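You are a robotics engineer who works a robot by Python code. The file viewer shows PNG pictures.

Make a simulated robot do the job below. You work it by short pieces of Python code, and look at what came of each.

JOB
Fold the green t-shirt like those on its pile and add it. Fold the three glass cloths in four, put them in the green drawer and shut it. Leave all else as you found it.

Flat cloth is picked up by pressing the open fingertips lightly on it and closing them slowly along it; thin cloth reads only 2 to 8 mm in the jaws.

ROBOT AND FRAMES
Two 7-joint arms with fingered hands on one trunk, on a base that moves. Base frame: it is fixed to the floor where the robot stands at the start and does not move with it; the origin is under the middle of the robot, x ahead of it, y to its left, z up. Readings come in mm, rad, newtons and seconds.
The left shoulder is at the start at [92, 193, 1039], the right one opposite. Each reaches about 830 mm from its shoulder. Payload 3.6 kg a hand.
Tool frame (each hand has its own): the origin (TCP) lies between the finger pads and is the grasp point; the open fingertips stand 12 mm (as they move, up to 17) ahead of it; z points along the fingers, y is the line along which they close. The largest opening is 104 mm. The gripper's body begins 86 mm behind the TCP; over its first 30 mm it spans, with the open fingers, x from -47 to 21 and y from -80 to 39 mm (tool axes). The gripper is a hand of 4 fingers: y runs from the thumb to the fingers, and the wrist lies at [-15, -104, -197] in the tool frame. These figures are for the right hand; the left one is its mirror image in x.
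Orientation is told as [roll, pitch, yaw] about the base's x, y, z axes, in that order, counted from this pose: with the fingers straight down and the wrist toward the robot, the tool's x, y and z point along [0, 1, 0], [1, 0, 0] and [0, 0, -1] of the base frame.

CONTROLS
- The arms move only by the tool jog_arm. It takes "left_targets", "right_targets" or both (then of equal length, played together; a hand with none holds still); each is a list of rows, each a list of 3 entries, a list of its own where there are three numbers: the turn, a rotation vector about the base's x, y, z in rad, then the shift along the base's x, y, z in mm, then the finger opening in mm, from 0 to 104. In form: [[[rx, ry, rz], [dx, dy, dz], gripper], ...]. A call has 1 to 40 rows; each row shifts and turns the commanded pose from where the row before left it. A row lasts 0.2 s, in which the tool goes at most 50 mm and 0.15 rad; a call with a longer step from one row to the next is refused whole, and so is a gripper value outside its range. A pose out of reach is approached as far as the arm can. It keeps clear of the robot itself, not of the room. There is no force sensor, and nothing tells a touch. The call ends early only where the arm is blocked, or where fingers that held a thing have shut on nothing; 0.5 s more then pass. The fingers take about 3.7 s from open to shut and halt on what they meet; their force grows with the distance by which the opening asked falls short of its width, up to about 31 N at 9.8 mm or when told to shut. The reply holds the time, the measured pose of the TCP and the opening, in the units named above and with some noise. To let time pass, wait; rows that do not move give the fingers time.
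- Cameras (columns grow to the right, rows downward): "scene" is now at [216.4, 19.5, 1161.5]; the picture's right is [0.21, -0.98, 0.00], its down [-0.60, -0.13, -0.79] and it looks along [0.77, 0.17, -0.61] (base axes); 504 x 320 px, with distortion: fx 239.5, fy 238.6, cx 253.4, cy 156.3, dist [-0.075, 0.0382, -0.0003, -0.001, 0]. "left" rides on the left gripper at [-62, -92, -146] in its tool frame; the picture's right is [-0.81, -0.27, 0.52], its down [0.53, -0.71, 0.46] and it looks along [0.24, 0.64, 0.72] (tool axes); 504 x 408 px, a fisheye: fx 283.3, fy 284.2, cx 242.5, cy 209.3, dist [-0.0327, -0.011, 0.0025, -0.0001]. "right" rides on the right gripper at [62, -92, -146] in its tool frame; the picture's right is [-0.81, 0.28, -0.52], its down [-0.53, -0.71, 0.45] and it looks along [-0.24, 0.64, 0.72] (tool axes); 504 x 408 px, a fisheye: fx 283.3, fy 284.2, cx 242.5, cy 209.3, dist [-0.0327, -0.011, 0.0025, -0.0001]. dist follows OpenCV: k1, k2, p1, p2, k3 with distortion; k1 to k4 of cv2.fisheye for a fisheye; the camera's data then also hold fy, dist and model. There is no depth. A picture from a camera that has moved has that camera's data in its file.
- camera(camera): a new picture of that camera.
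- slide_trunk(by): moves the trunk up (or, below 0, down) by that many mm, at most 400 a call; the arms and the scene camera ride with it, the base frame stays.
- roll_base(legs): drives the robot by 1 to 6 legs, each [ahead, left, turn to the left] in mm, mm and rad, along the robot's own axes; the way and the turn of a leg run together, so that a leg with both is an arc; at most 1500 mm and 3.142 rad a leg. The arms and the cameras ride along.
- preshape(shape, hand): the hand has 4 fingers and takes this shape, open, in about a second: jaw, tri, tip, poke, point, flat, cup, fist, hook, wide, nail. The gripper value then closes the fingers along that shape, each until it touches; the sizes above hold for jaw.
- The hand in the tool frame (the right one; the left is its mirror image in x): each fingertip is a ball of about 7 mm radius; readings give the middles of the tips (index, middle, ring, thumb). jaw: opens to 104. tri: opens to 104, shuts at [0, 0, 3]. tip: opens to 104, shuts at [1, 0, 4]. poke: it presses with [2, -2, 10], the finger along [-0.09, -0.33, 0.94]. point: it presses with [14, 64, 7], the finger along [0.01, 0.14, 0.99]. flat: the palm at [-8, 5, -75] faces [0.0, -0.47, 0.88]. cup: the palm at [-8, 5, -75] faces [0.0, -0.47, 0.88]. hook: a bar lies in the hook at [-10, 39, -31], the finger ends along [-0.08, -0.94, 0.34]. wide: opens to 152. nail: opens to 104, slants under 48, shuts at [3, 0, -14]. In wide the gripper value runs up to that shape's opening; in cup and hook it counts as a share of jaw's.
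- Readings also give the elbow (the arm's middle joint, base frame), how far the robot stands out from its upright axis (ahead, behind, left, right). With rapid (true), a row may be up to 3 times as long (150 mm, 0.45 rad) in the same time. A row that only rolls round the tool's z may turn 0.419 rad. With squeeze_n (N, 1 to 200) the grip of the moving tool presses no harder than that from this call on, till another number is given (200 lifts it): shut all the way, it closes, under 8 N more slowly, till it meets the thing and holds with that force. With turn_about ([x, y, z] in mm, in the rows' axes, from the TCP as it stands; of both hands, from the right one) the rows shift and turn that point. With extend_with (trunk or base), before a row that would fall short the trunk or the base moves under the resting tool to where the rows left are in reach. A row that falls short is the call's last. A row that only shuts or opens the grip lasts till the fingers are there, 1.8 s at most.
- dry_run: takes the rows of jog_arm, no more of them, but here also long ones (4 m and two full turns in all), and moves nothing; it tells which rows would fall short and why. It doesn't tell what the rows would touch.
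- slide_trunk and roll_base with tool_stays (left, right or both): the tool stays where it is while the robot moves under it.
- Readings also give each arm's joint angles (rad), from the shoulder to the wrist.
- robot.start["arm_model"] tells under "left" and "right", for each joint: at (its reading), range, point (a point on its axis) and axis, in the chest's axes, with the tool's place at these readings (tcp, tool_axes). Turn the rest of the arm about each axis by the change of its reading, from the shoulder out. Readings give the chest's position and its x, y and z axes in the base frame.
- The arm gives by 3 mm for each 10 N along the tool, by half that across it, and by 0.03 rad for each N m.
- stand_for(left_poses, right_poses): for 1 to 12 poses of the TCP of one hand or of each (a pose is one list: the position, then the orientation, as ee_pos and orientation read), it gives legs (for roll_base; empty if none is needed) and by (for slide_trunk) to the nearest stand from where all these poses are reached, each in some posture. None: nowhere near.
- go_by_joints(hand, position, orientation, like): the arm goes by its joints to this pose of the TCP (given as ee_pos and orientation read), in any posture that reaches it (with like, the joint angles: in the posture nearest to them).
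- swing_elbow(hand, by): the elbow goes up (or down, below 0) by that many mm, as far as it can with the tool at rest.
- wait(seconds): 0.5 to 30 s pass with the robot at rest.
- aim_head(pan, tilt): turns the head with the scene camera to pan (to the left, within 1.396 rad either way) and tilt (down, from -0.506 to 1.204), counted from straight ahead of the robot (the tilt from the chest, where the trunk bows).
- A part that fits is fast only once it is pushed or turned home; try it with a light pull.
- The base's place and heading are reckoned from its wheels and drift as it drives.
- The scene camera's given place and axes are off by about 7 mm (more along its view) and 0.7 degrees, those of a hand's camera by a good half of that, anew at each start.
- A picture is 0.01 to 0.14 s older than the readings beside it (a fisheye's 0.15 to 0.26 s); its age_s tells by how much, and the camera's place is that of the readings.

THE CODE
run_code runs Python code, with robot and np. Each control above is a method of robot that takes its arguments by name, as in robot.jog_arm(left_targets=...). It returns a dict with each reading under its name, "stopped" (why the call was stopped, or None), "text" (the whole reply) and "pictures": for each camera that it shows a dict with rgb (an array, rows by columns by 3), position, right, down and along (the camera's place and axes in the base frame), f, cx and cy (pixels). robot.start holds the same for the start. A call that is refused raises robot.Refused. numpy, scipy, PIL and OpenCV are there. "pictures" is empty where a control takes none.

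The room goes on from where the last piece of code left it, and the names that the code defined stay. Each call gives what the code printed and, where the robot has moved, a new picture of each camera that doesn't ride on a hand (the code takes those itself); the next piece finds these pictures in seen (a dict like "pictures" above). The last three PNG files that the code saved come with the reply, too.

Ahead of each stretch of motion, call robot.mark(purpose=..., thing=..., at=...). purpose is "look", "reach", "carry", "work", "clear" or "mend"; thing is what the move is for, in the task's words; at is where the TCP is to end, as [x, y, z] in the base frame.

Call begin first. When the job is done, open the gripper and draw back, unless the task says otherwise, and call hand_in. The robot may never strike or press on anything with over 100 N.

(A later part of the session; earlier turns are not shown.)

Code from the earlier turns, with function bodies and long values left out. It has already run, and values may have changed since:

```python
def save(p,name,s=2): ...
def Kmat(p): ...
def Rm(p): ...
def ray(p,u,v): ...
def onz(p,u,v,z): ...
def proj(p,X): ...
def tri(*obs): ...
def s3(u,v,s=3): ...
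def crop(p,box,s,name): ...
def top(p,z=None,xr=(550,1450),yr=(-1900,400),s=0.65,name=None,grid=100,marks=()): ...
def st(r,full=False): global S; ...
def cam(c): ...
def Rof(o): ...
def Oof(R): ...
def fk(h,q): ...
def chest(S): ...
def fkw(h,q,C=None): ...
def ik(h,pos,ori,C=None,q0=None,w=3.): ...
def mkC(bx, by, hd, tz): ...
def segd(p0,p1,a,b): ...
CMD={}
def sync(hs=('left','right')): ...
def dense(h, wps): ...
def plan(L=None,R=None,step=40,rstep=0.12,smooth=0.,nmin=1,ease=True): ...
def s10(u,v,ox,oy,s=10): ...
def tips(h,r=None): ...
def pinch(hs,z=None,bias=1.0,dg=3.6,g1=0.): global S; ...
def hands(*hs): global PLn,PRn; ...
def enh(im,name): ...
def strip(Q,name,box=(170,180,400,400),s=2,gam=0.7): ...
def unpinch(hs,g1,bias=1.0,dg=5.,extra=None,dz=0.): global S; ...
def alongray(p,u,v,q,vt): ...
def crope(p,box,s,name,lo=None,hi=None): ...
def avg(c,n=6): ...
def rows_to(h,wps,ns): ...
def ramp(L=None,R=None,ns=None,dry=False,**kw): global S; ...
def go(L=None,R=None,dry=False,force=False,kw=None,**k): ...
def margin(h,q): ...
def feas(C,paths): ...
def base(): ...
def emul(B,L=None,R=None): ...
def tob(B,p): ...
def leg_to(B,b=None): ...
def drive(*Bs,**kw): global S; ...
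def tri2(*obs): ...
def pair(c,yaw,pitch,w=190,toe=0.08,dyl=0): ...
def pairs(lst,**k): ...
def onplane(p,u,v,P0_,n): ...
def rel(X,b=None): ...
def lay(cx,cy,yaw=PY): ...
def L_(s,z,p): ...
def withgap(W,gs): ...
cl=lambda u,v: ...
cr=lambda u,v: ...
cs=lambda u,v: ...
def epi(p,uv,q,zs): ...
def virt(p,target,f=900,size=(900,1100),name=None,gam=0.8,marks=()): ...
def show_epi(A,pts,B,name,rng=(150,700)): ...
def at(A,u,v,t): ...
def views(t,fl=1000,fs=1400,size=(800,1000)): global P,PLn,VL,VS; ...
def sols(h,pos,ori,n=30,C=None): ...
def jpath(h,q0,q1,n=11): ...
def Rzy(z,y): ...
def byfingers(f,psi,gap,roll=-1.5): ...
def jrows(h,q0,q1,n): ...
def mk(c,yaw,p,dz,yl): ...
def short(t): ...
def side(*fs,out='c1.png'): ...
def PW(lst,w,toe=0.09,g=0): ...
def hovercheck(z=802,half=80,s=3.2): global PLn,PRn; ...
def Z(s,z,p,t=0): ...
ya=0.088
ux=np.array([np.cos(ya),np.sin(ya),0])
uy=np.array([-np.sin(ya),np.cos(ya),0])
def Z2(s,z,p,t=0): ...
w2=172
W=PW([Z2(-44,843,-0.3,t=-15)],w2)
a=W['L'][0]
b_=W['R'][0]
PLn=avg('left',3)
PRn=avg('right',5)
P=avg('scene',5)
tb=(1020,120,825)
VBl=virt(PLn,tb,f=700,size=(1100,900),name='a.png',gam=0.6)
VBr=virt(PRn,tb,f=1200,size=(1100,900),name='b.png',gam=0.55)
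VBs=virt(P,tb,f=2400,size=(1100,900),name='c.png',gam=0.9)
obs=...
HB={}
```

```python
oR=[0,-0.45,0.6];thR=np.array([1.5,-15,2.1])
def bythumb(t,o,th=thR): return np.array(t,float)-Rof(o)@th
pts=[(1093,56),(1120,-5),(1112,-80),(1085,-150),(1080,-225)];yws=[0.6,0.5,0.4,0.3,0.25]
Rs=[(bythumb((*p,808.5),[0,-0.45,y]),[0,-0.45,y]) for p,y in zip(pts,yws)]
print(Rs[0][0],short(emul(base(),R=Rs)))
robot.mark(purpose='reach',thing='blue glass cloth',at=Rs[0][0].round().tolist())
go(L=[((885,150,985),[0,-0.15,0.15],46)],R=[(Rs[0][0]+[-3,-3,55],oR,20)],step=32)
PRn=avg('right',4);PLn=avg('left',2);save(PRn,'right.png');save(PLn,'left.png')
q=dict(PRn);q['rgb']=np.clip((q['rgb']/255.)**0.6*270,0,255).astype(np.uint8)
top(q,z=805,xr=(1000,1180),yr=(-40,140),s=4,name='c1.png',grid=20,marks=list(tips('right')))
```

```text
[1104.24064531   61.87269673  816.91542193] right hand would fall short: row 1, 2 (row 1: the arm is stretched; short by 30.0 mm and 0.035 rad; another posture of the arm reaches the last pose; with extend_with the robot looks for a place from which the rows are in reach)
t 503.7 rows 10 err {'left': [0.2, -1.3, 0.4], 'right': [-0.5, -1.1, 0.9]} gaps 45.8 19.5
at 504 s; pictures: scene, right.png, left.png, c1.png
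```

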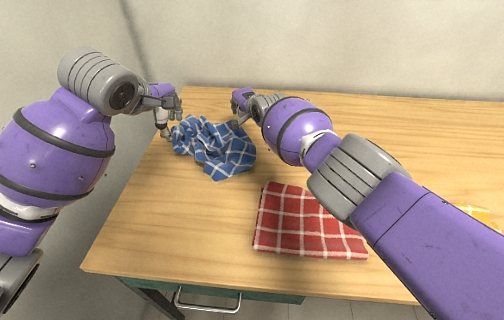

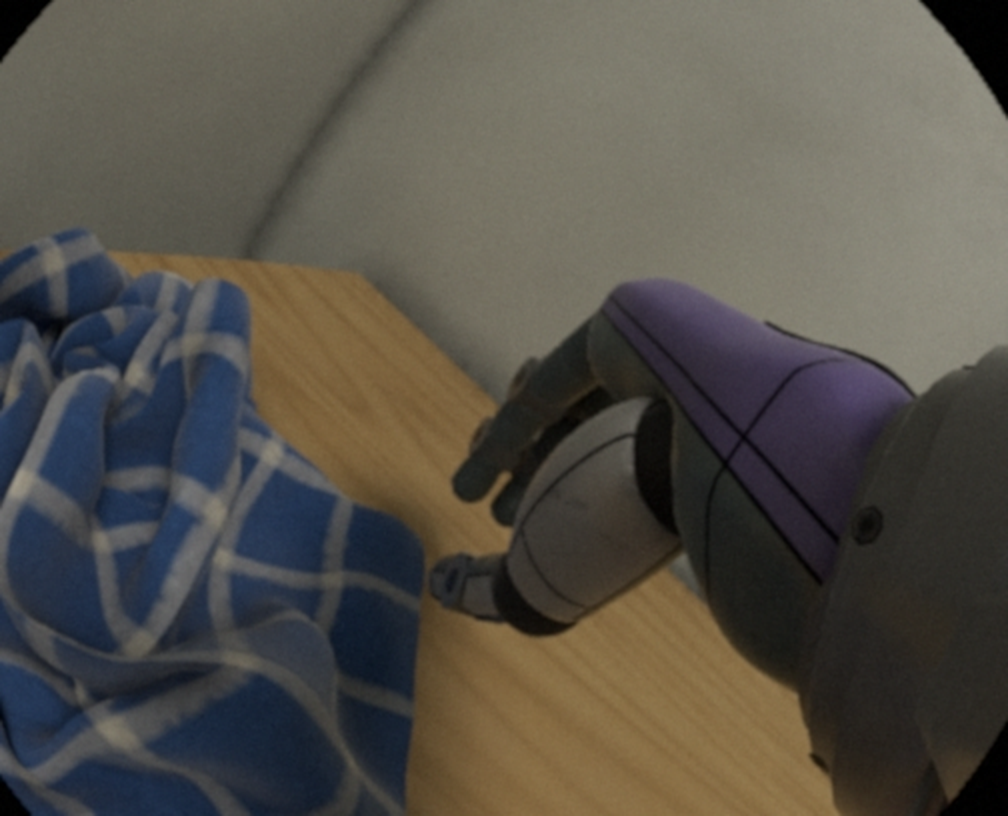

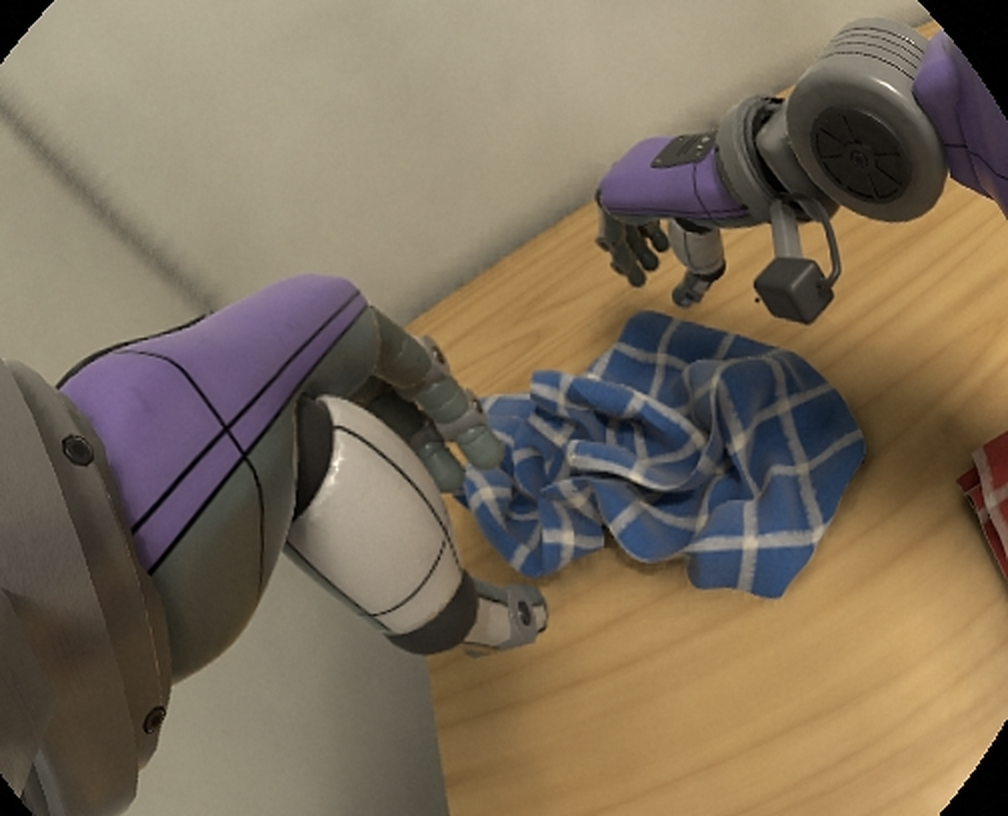

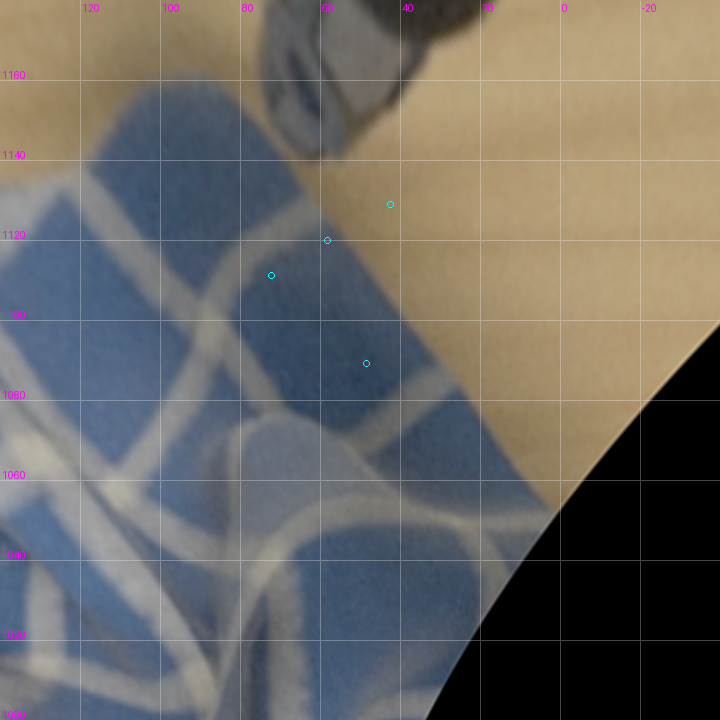

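```python
r=robot.slide_trunk(by=-40);S=r;sync();print(S['right_ee_pos'],S['stopped'],S['chest position'],S['stands out'])
thR=np.array(S['right_fingertips'][3]);print(thR)
pts=[(1099,55),(1122,-5),(1114,-80),(1088,-150),(1082,-228)];yws=[0.65,0.5,0.4,0.3,0.25]
Rs=[(bythumb((*p,805.5),[0,-0.45,y],thR),[0,-0.45,y],20) for p,y in zip(pts,yws)]
ramp(R=Rs,ns=[4,4,4,4,4],dry=True)
```

```text
[1101.5, 57.2, 833.1] None [405.4, -129.8, 1160.1] [820.0, 260.0, 390.0, 260.0]
[ -1.4 -18.1   3.2]
DRY: right hand would fall short: row 3, 4 (row 3: the arm is stretched; short by 4.0 mm and 0.017 rad; another posture of the arm reaches the last pose; with extend_with the robot looks for a place from which the rows are in reach)
right fingertips at the last pose, as now bent (base frame): [[1111.0, -211.0, 819.0], [1115.0, -228.0, 819.0], [1118.0, -245.0, 823.0], [1081.0, -225.0, 805.0]]
at 505 s; pictures: scene
```

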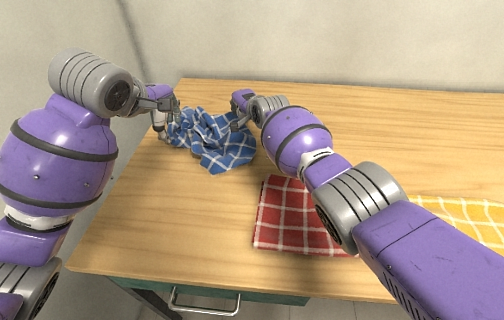

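```python
pts=[(1092,50),(1116,-8),(1110,-80),(1086,-150),(1080,-228)];yws=[0.6,0.5,0.4,0.3,0.25]
Rs=[(bythumb((*p,805.5),[0,-0.49,y],thR),[0,-0.49,y],20) for p,y in zip(pts,yws)]
robot.mark(purpose='work',thing='blue glass cloth',at=Rs[-1][0].round().tolist())
ramp(R=Rs[:1],ns=[4]);print(tips('right'))
ramp(R=Rs[1:],ns=[4,4,4,4])
P=avg('scene',3);PLn=avg('left',2);PRn=avg('right',3);save(PRn,'right.png');save(PLn,'left.png')
VS=virt(P,(1030,-40,815),f=1500,size=(1200,900),name='c1.png')
```

```text
t 506.2 None [('right', 19.0, [1102.9, 60.6, 819.7])]
[[1113.1   74.9  824.6]
 [1122.1   61.1  824. ]
 [1131.    45.4  828.4]
 [1092.9   53.3  809.9]]
t 509.9 None [('right', 20.8, [1093.3, -220.4, 821.2])]
at 510 s; pictures: scene, right.png, left.png, c1.png
```

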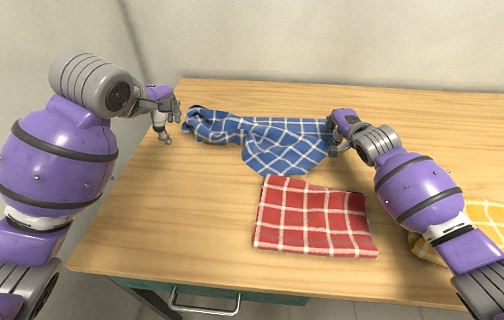

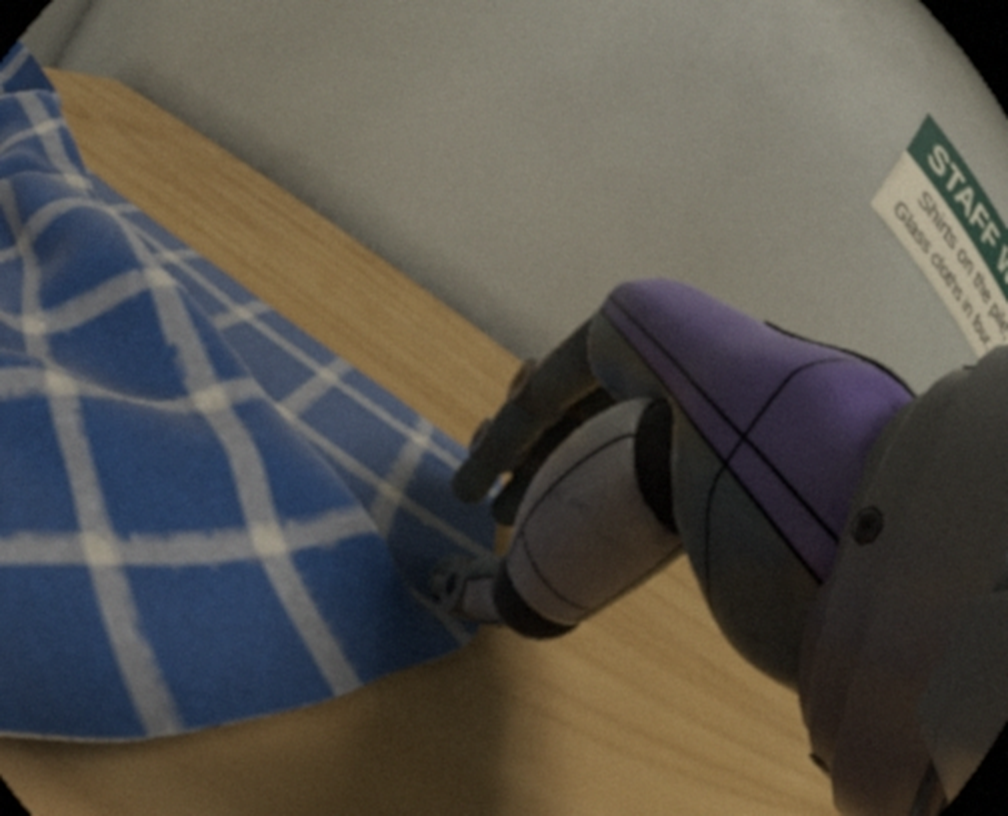

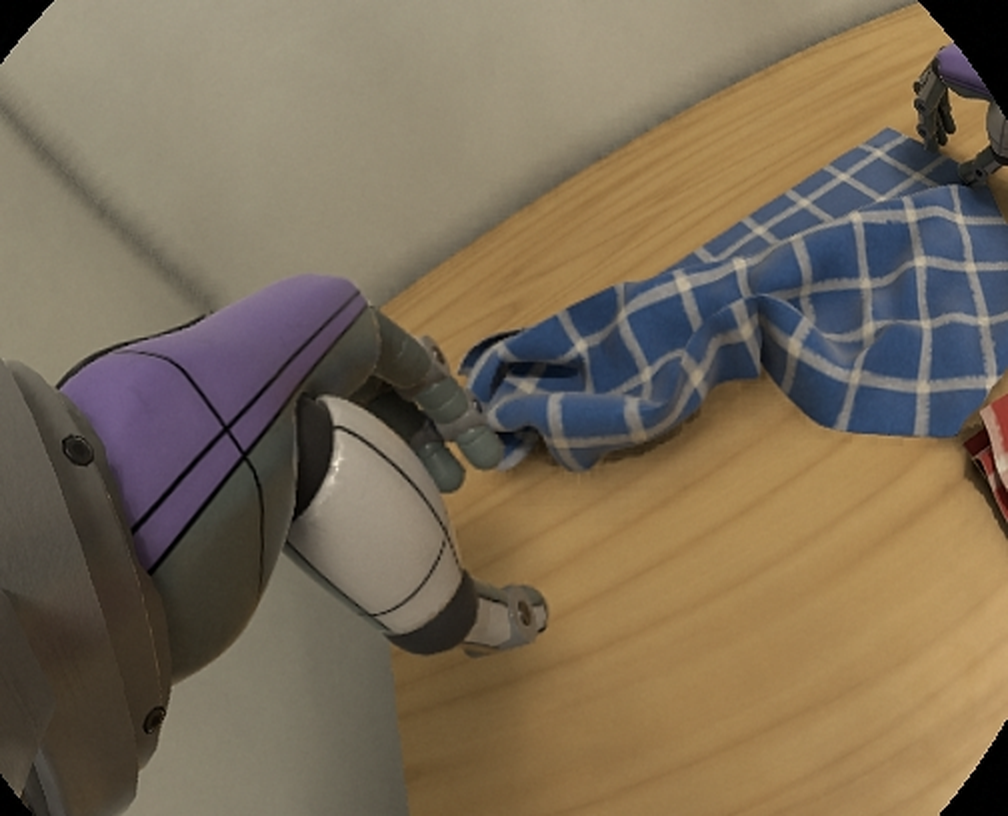

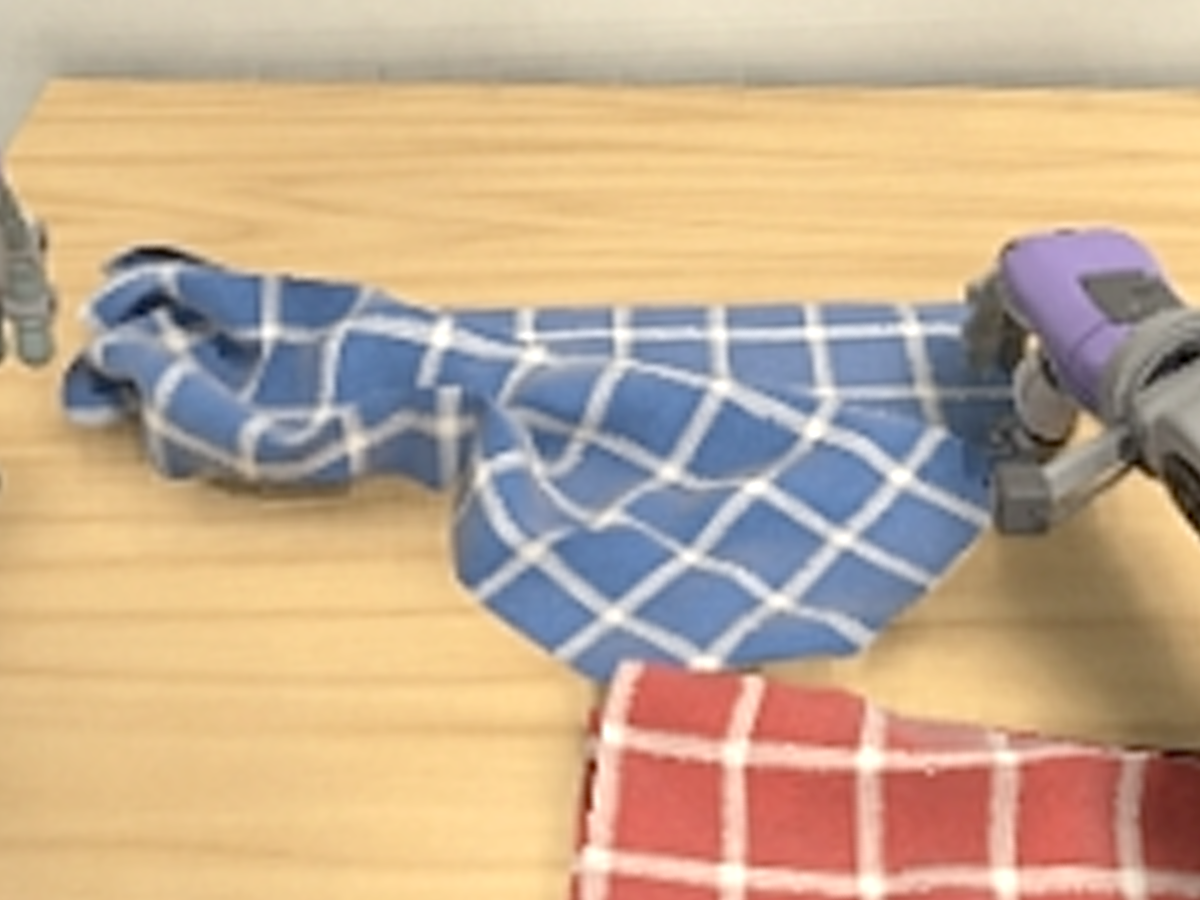

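```python
pts=[(1090,-285),(1078,-350)];yws=[0.2,0.15]
Rs=[(bythumb((*p,805.5),[0,-0.45,y],thR),[0,-0.45,y],20) for p,y in zip(pts,yws)]
robot.mark(purpose='work',thing='blue glass cloth',at=Rs[-1][0].round().tolist())
ramp(R=Rs,ns=[3,4])
P=avg('scene',3);PLn=avg('left',2);PRn=avg('right',3);save(PRn,'right.png')
VS=virt(P,(1040,-170,815),f=1500,size=(1200,800),name='c1.png')
top(P,z=806,xr=(880,1240),yr=(-440,120),s=2,name='top.png',grid=50)
```

```text
t 512.2 None [('right', 20.2, [1092.5, -343.9, 820.9])]
at 512 s; pictures: scene, right.png, c1.png, top.png
```

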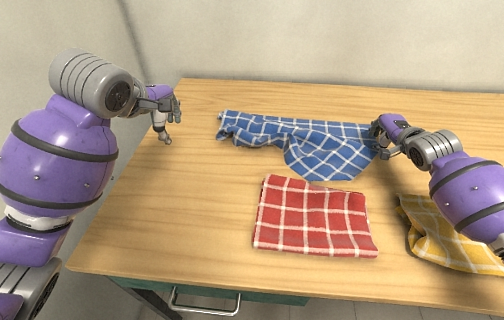

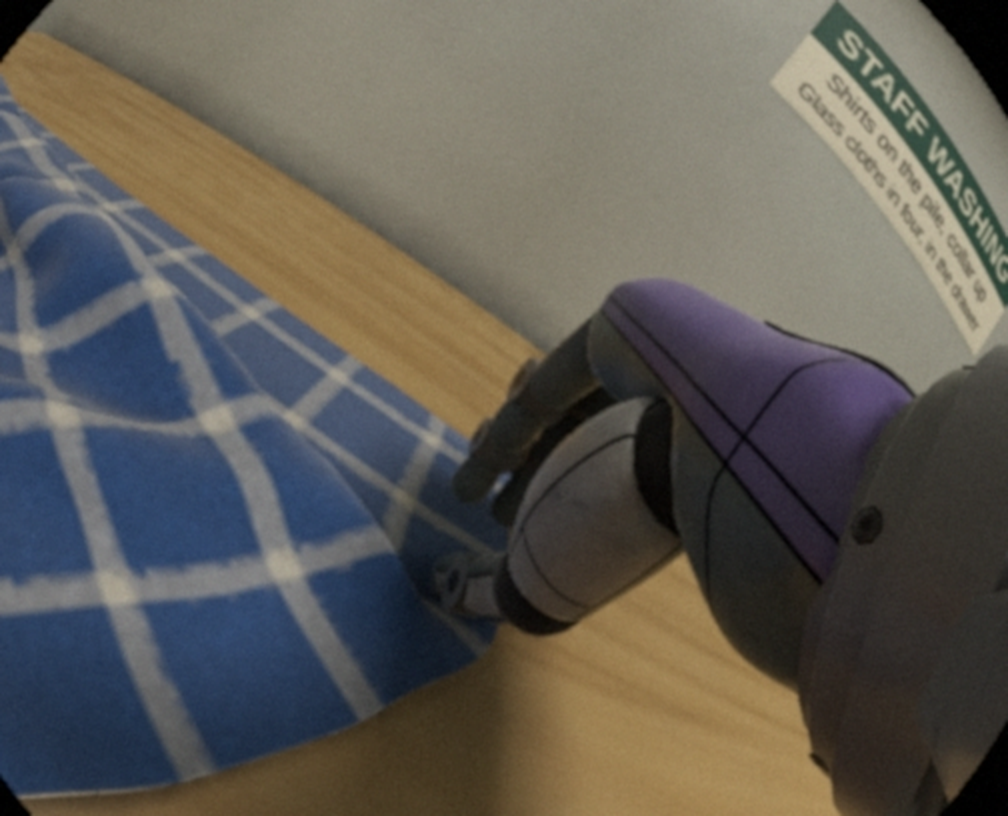

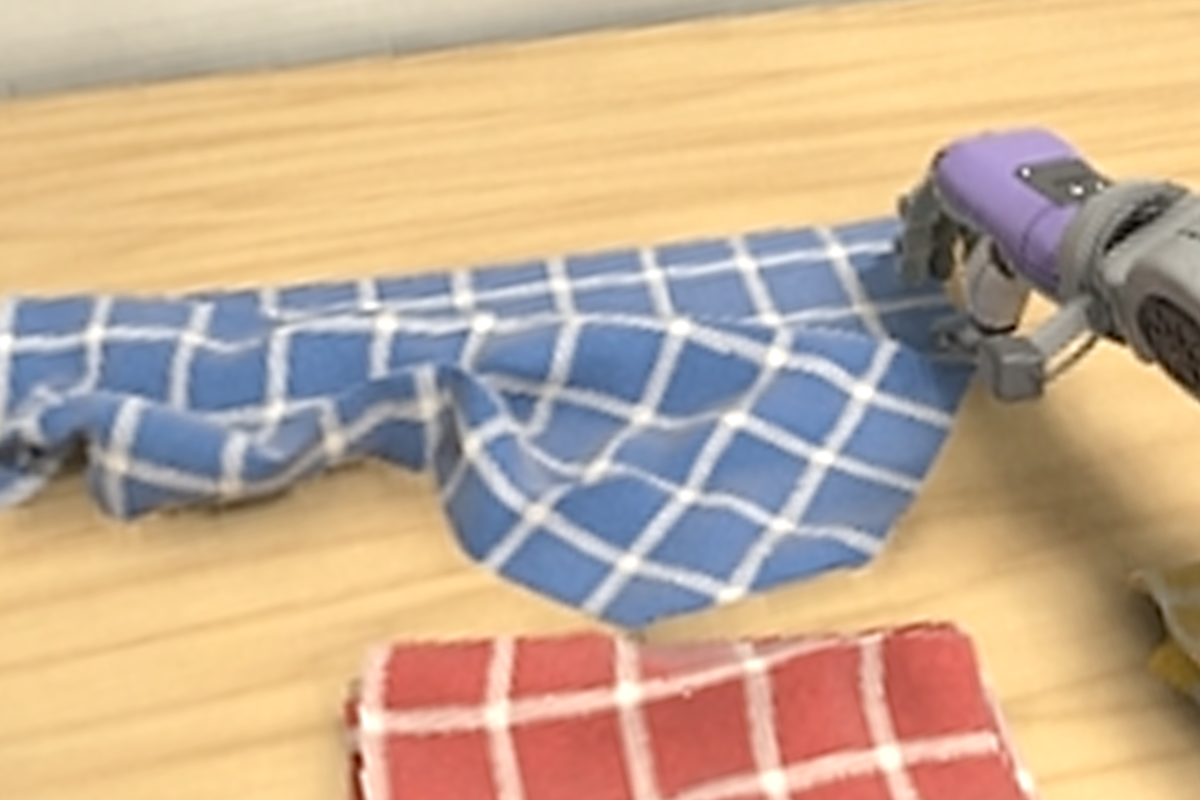

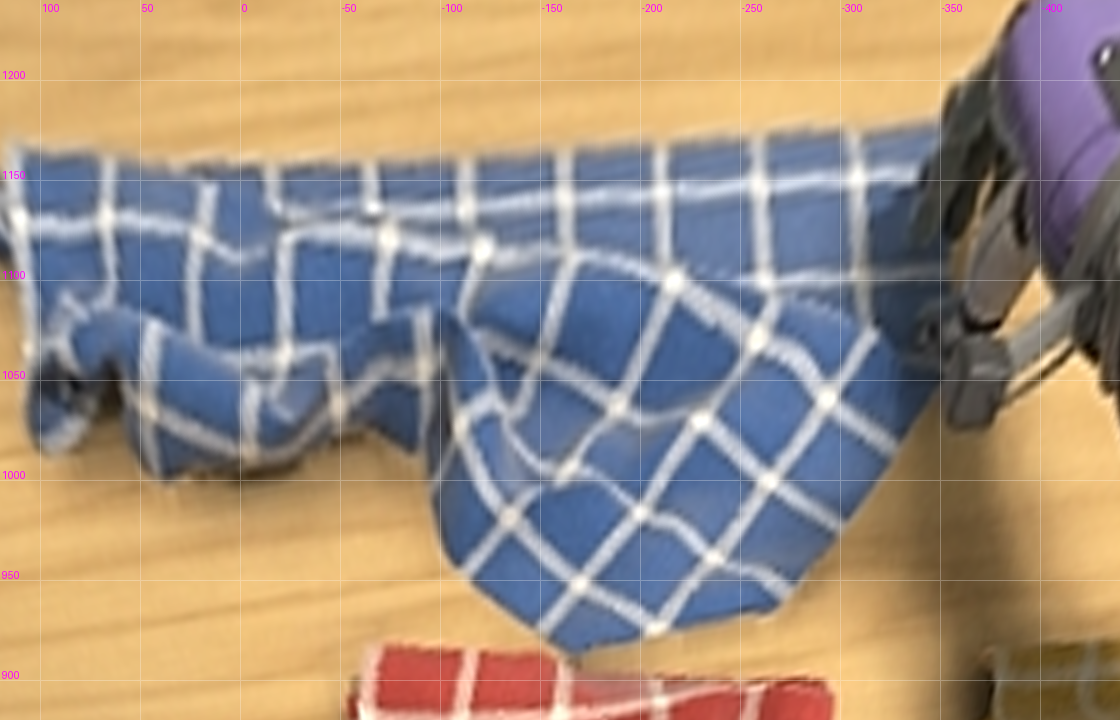

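```python
pr=CMD['right'][0].copy();pl=CMD['left'][0].copy()
robot.mark(purpose='reach',thing='blue glass cloth',at=[1178,-332,818])
ramp(L=[(pl+[-10,-60,0],[0,-0.2,0.1],20)],R=[(pr+[-40,40,100],[0,-0.45,0.3],20)],ns=[4])
drive([405,-370,0.17])
oL=[0,-0.3,-0.1];oR=[0,-0.45,0.4];thL=np.array([0.3,-17,2.0])
tL=bythumb((969,-262,805.5),oL,thL);tR=bythumb((1163,-337,805.5),oR,thR)
tL2=bythumb((1012,-250,805.5),oL,thL);tR2=bythumb((1036,-492,805.5),[0,-0.4,0.25],thR)
print(short(emul(base(),L=[(tL,oL),(tL2,oL)],R=[(tR,oR),(tR2,[0,-0.4,0.25])])))
go(L=[(tL+[0,0,50],oL,20)],R=[(tR+[0,0,50],oR,20)],step=32)
hovercheck(z=804,half=90,s=3);save(PLn,'left.png')
```

```text
t 514.2 None [('left', 17.8, [875.1, 88.7, 945.6]), ('right', 20.2, [1052.5, -304.9, 915.1])]
t 517.0 stopped None base [410.5, -374.8, 0.183] [936.5, -150.6, 945.6] [1109.2, -546.1, 915.4] gaps 20.0 20.2
OK
t 519.9 rows 9 err {'left': [-0.1, -1.0, 0.1], 'right': [-0.1, -1.6, 0.1]} gaps 20.0 20.2
at 520 s; pictures: scene, c1.png, left.png
```

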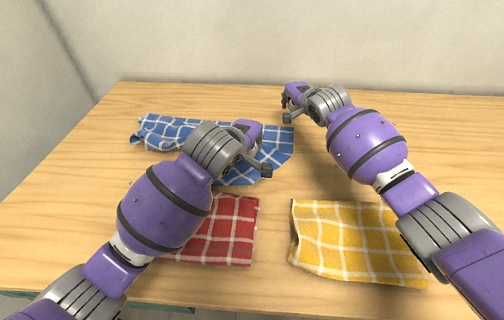

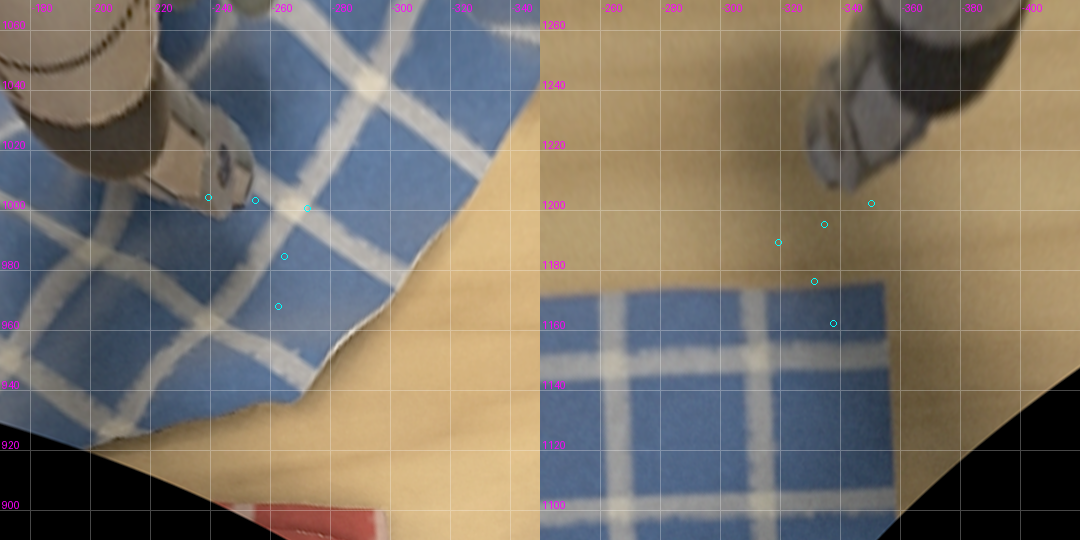

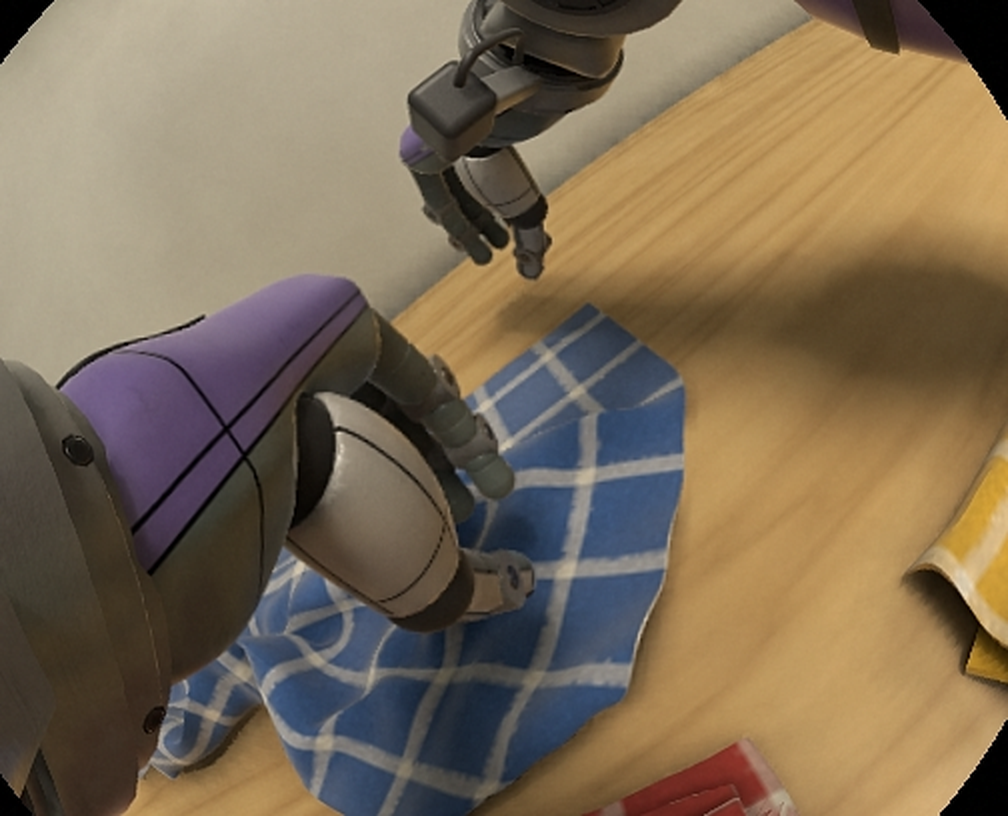

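```python
robot.mark(purpose='work',thing='blue glass cloth',at=tR2.round().tolist())
ramp(L=[(tL+[0,0,16],oL,20),(tL,oL,20)],R=[(tR+[0,0,16],oR,20),(tR,oR,20)],ns=[2,3])
Lp=[(990,-258),(1005,-253),(1014,-250)];Rp=[(1165,-400),(1108,-462),(1036,-490)]
ramp(L=[(bythumb((*p,805.5),oL,thL),oL,20) for p in Lp],R=[(bythumb((*p,805.5),[0,-0.43,y],thR),[0,-0.43,y],20) for p,y in zip(Rp,(0.35,0.3,0.25))],ns=[4,4,4])
P=avg('scene',3);hands()
top(P,z=806,xr=(880,1450),yr=(-600,100),s=1.5,name='top.png',grid=50)
```

```text
t 521.3 None [('left', 20.5, [983.6, -264.7, 816.8]), ('right', 20.5, [1175.4, -331.0, 819.1])]
t 524.2 None [('left', 20.2, [1027.6, -254.6, 818.0]), ('right', 20.8, [1050.5, -485.9, 820.6])]
at 524 s; pictures: scene, left.png, right.png, top.png
```

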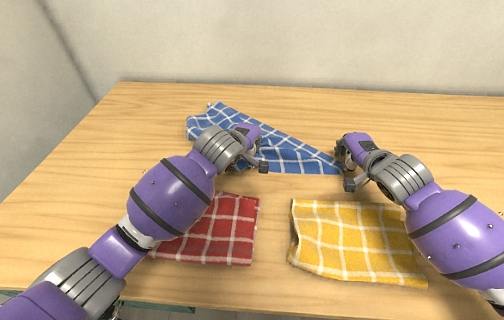

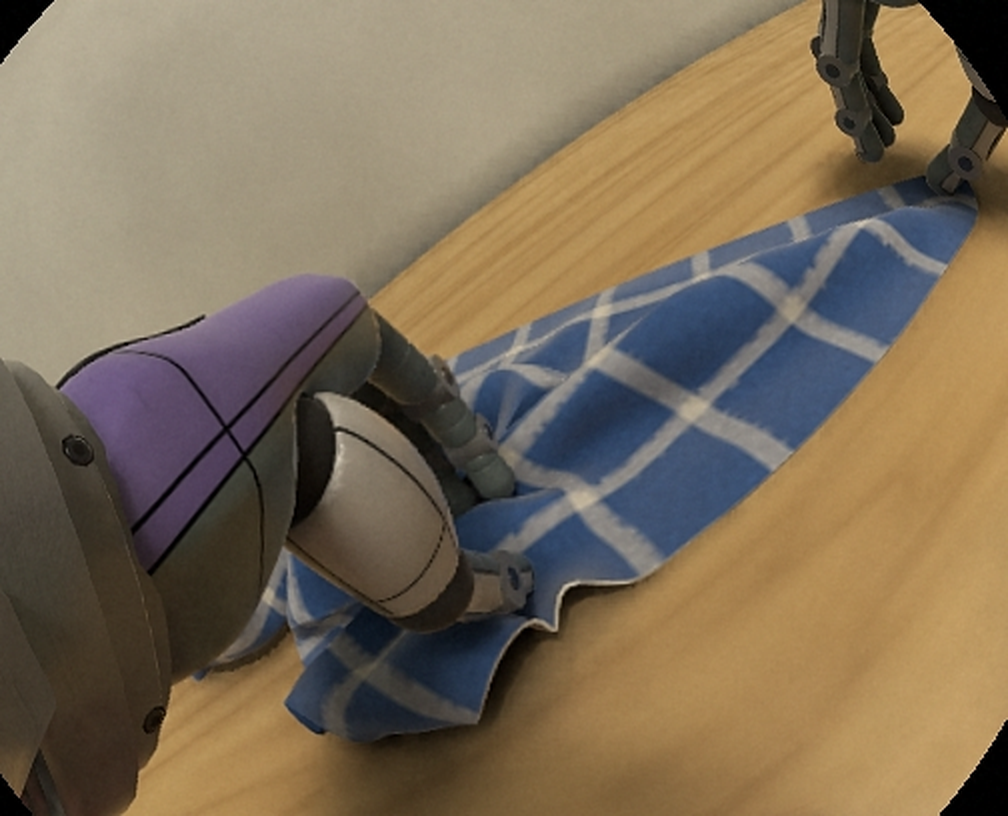

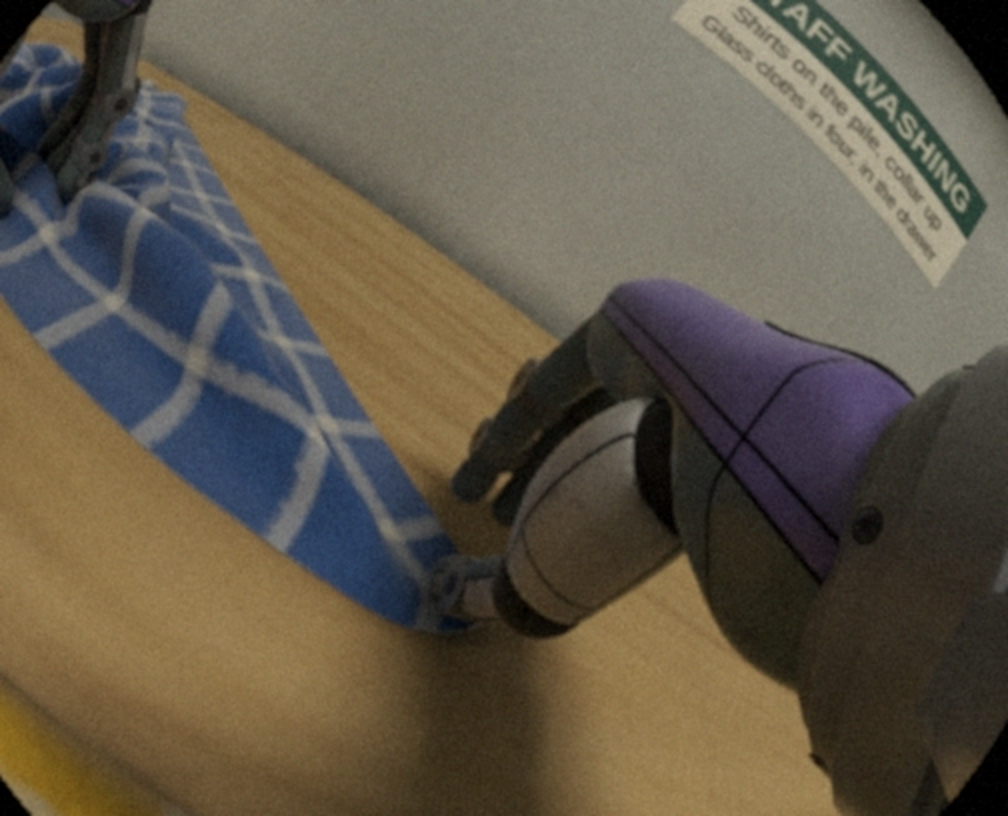

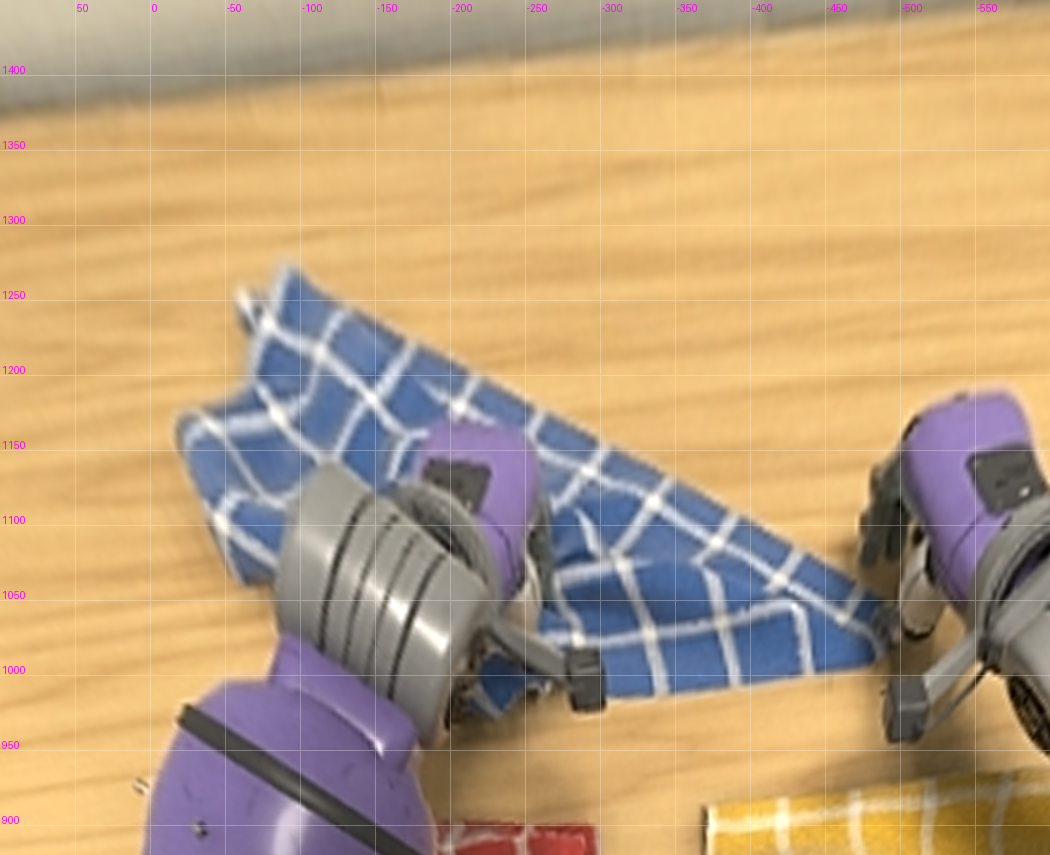

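```python
P=avg('scene',8);PRn=avg('right',8)
virt(P,(1220,-110,815),f=4000,size=(1100,800),name='a.png',gam=0.9)
virt(PRn,(1200,-130,815),f=2000,size=(1100,800),name='b.png',gam=0.55)
```

```text
at 524 s; pictures: a.png, b.png
```

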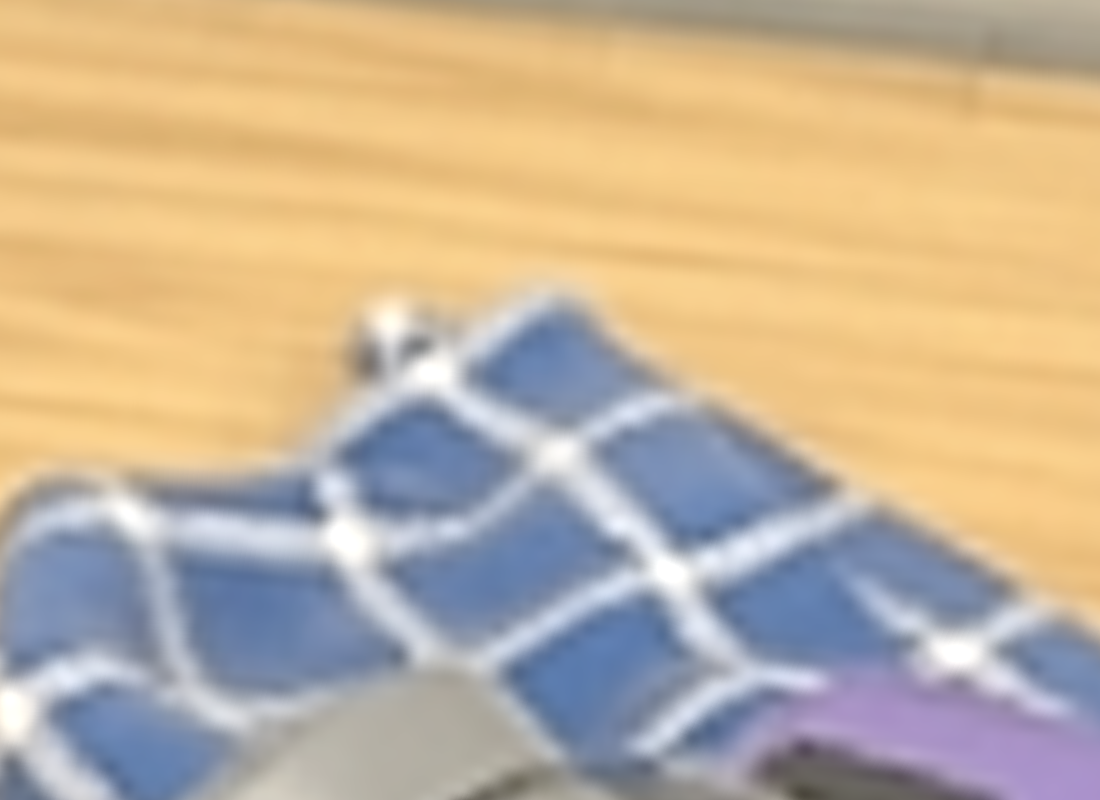

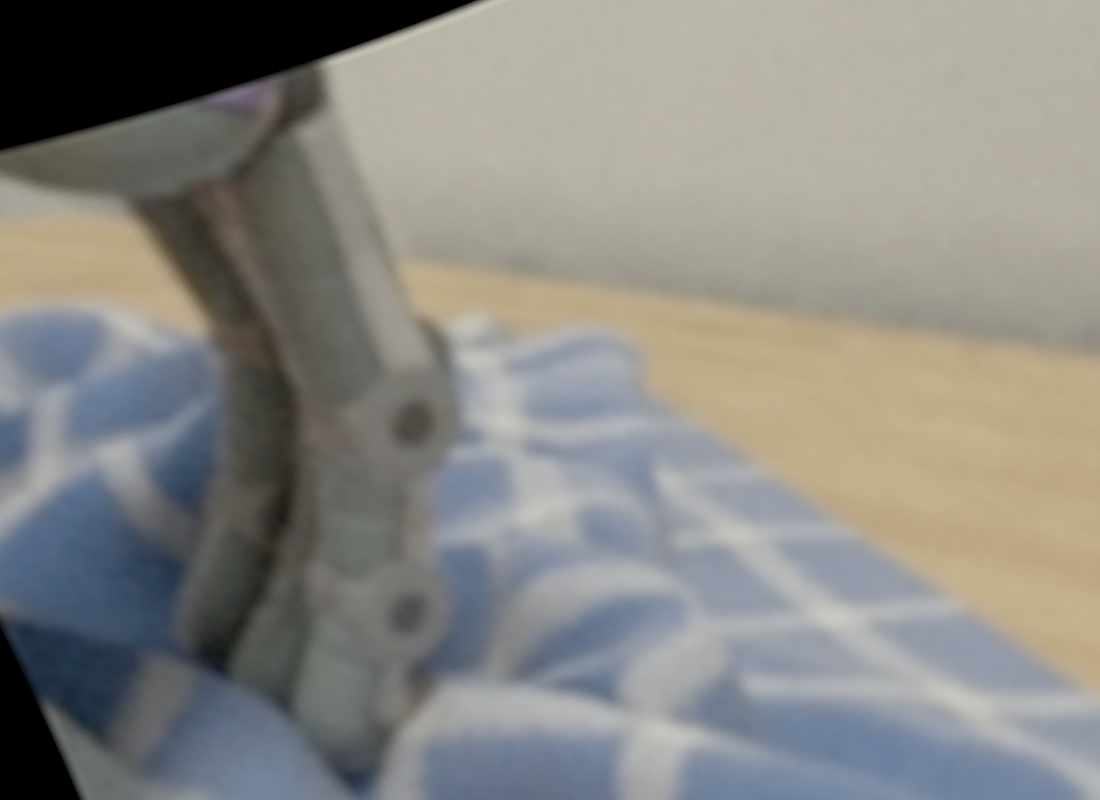

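```python
robot.mark(purpose='reach',thing='blue glass cloth',at=[998,-248,810])
pl=CMD['left'][0].copy()
ramp(L=[(pl+[0,0,25],oL,24),((998,-248,858),[0,-0.03,0.05],46)],ns=[2,4])
PLn=avg('left',2);save(PLn,'left.png');P=avg('scene',3)
q=dict(PLn);q['rgb']=np.clip((q['rgb']/255.)**0.7*270,0,255).astype(np.uint8)
top(q,z=806,xr=(900,1100),yr=(-350,-130),s=4,name='c1.png',grid=20,marks=list(tips('left')))
PRn=avg('right',3);save(PRn,'right.png')
```

```text
t 526.3 None [('left', 45.0, [997.6, -248.9, 858.1])]
at 526 s; pictures: scene, left.png, c1.png, right.png
```

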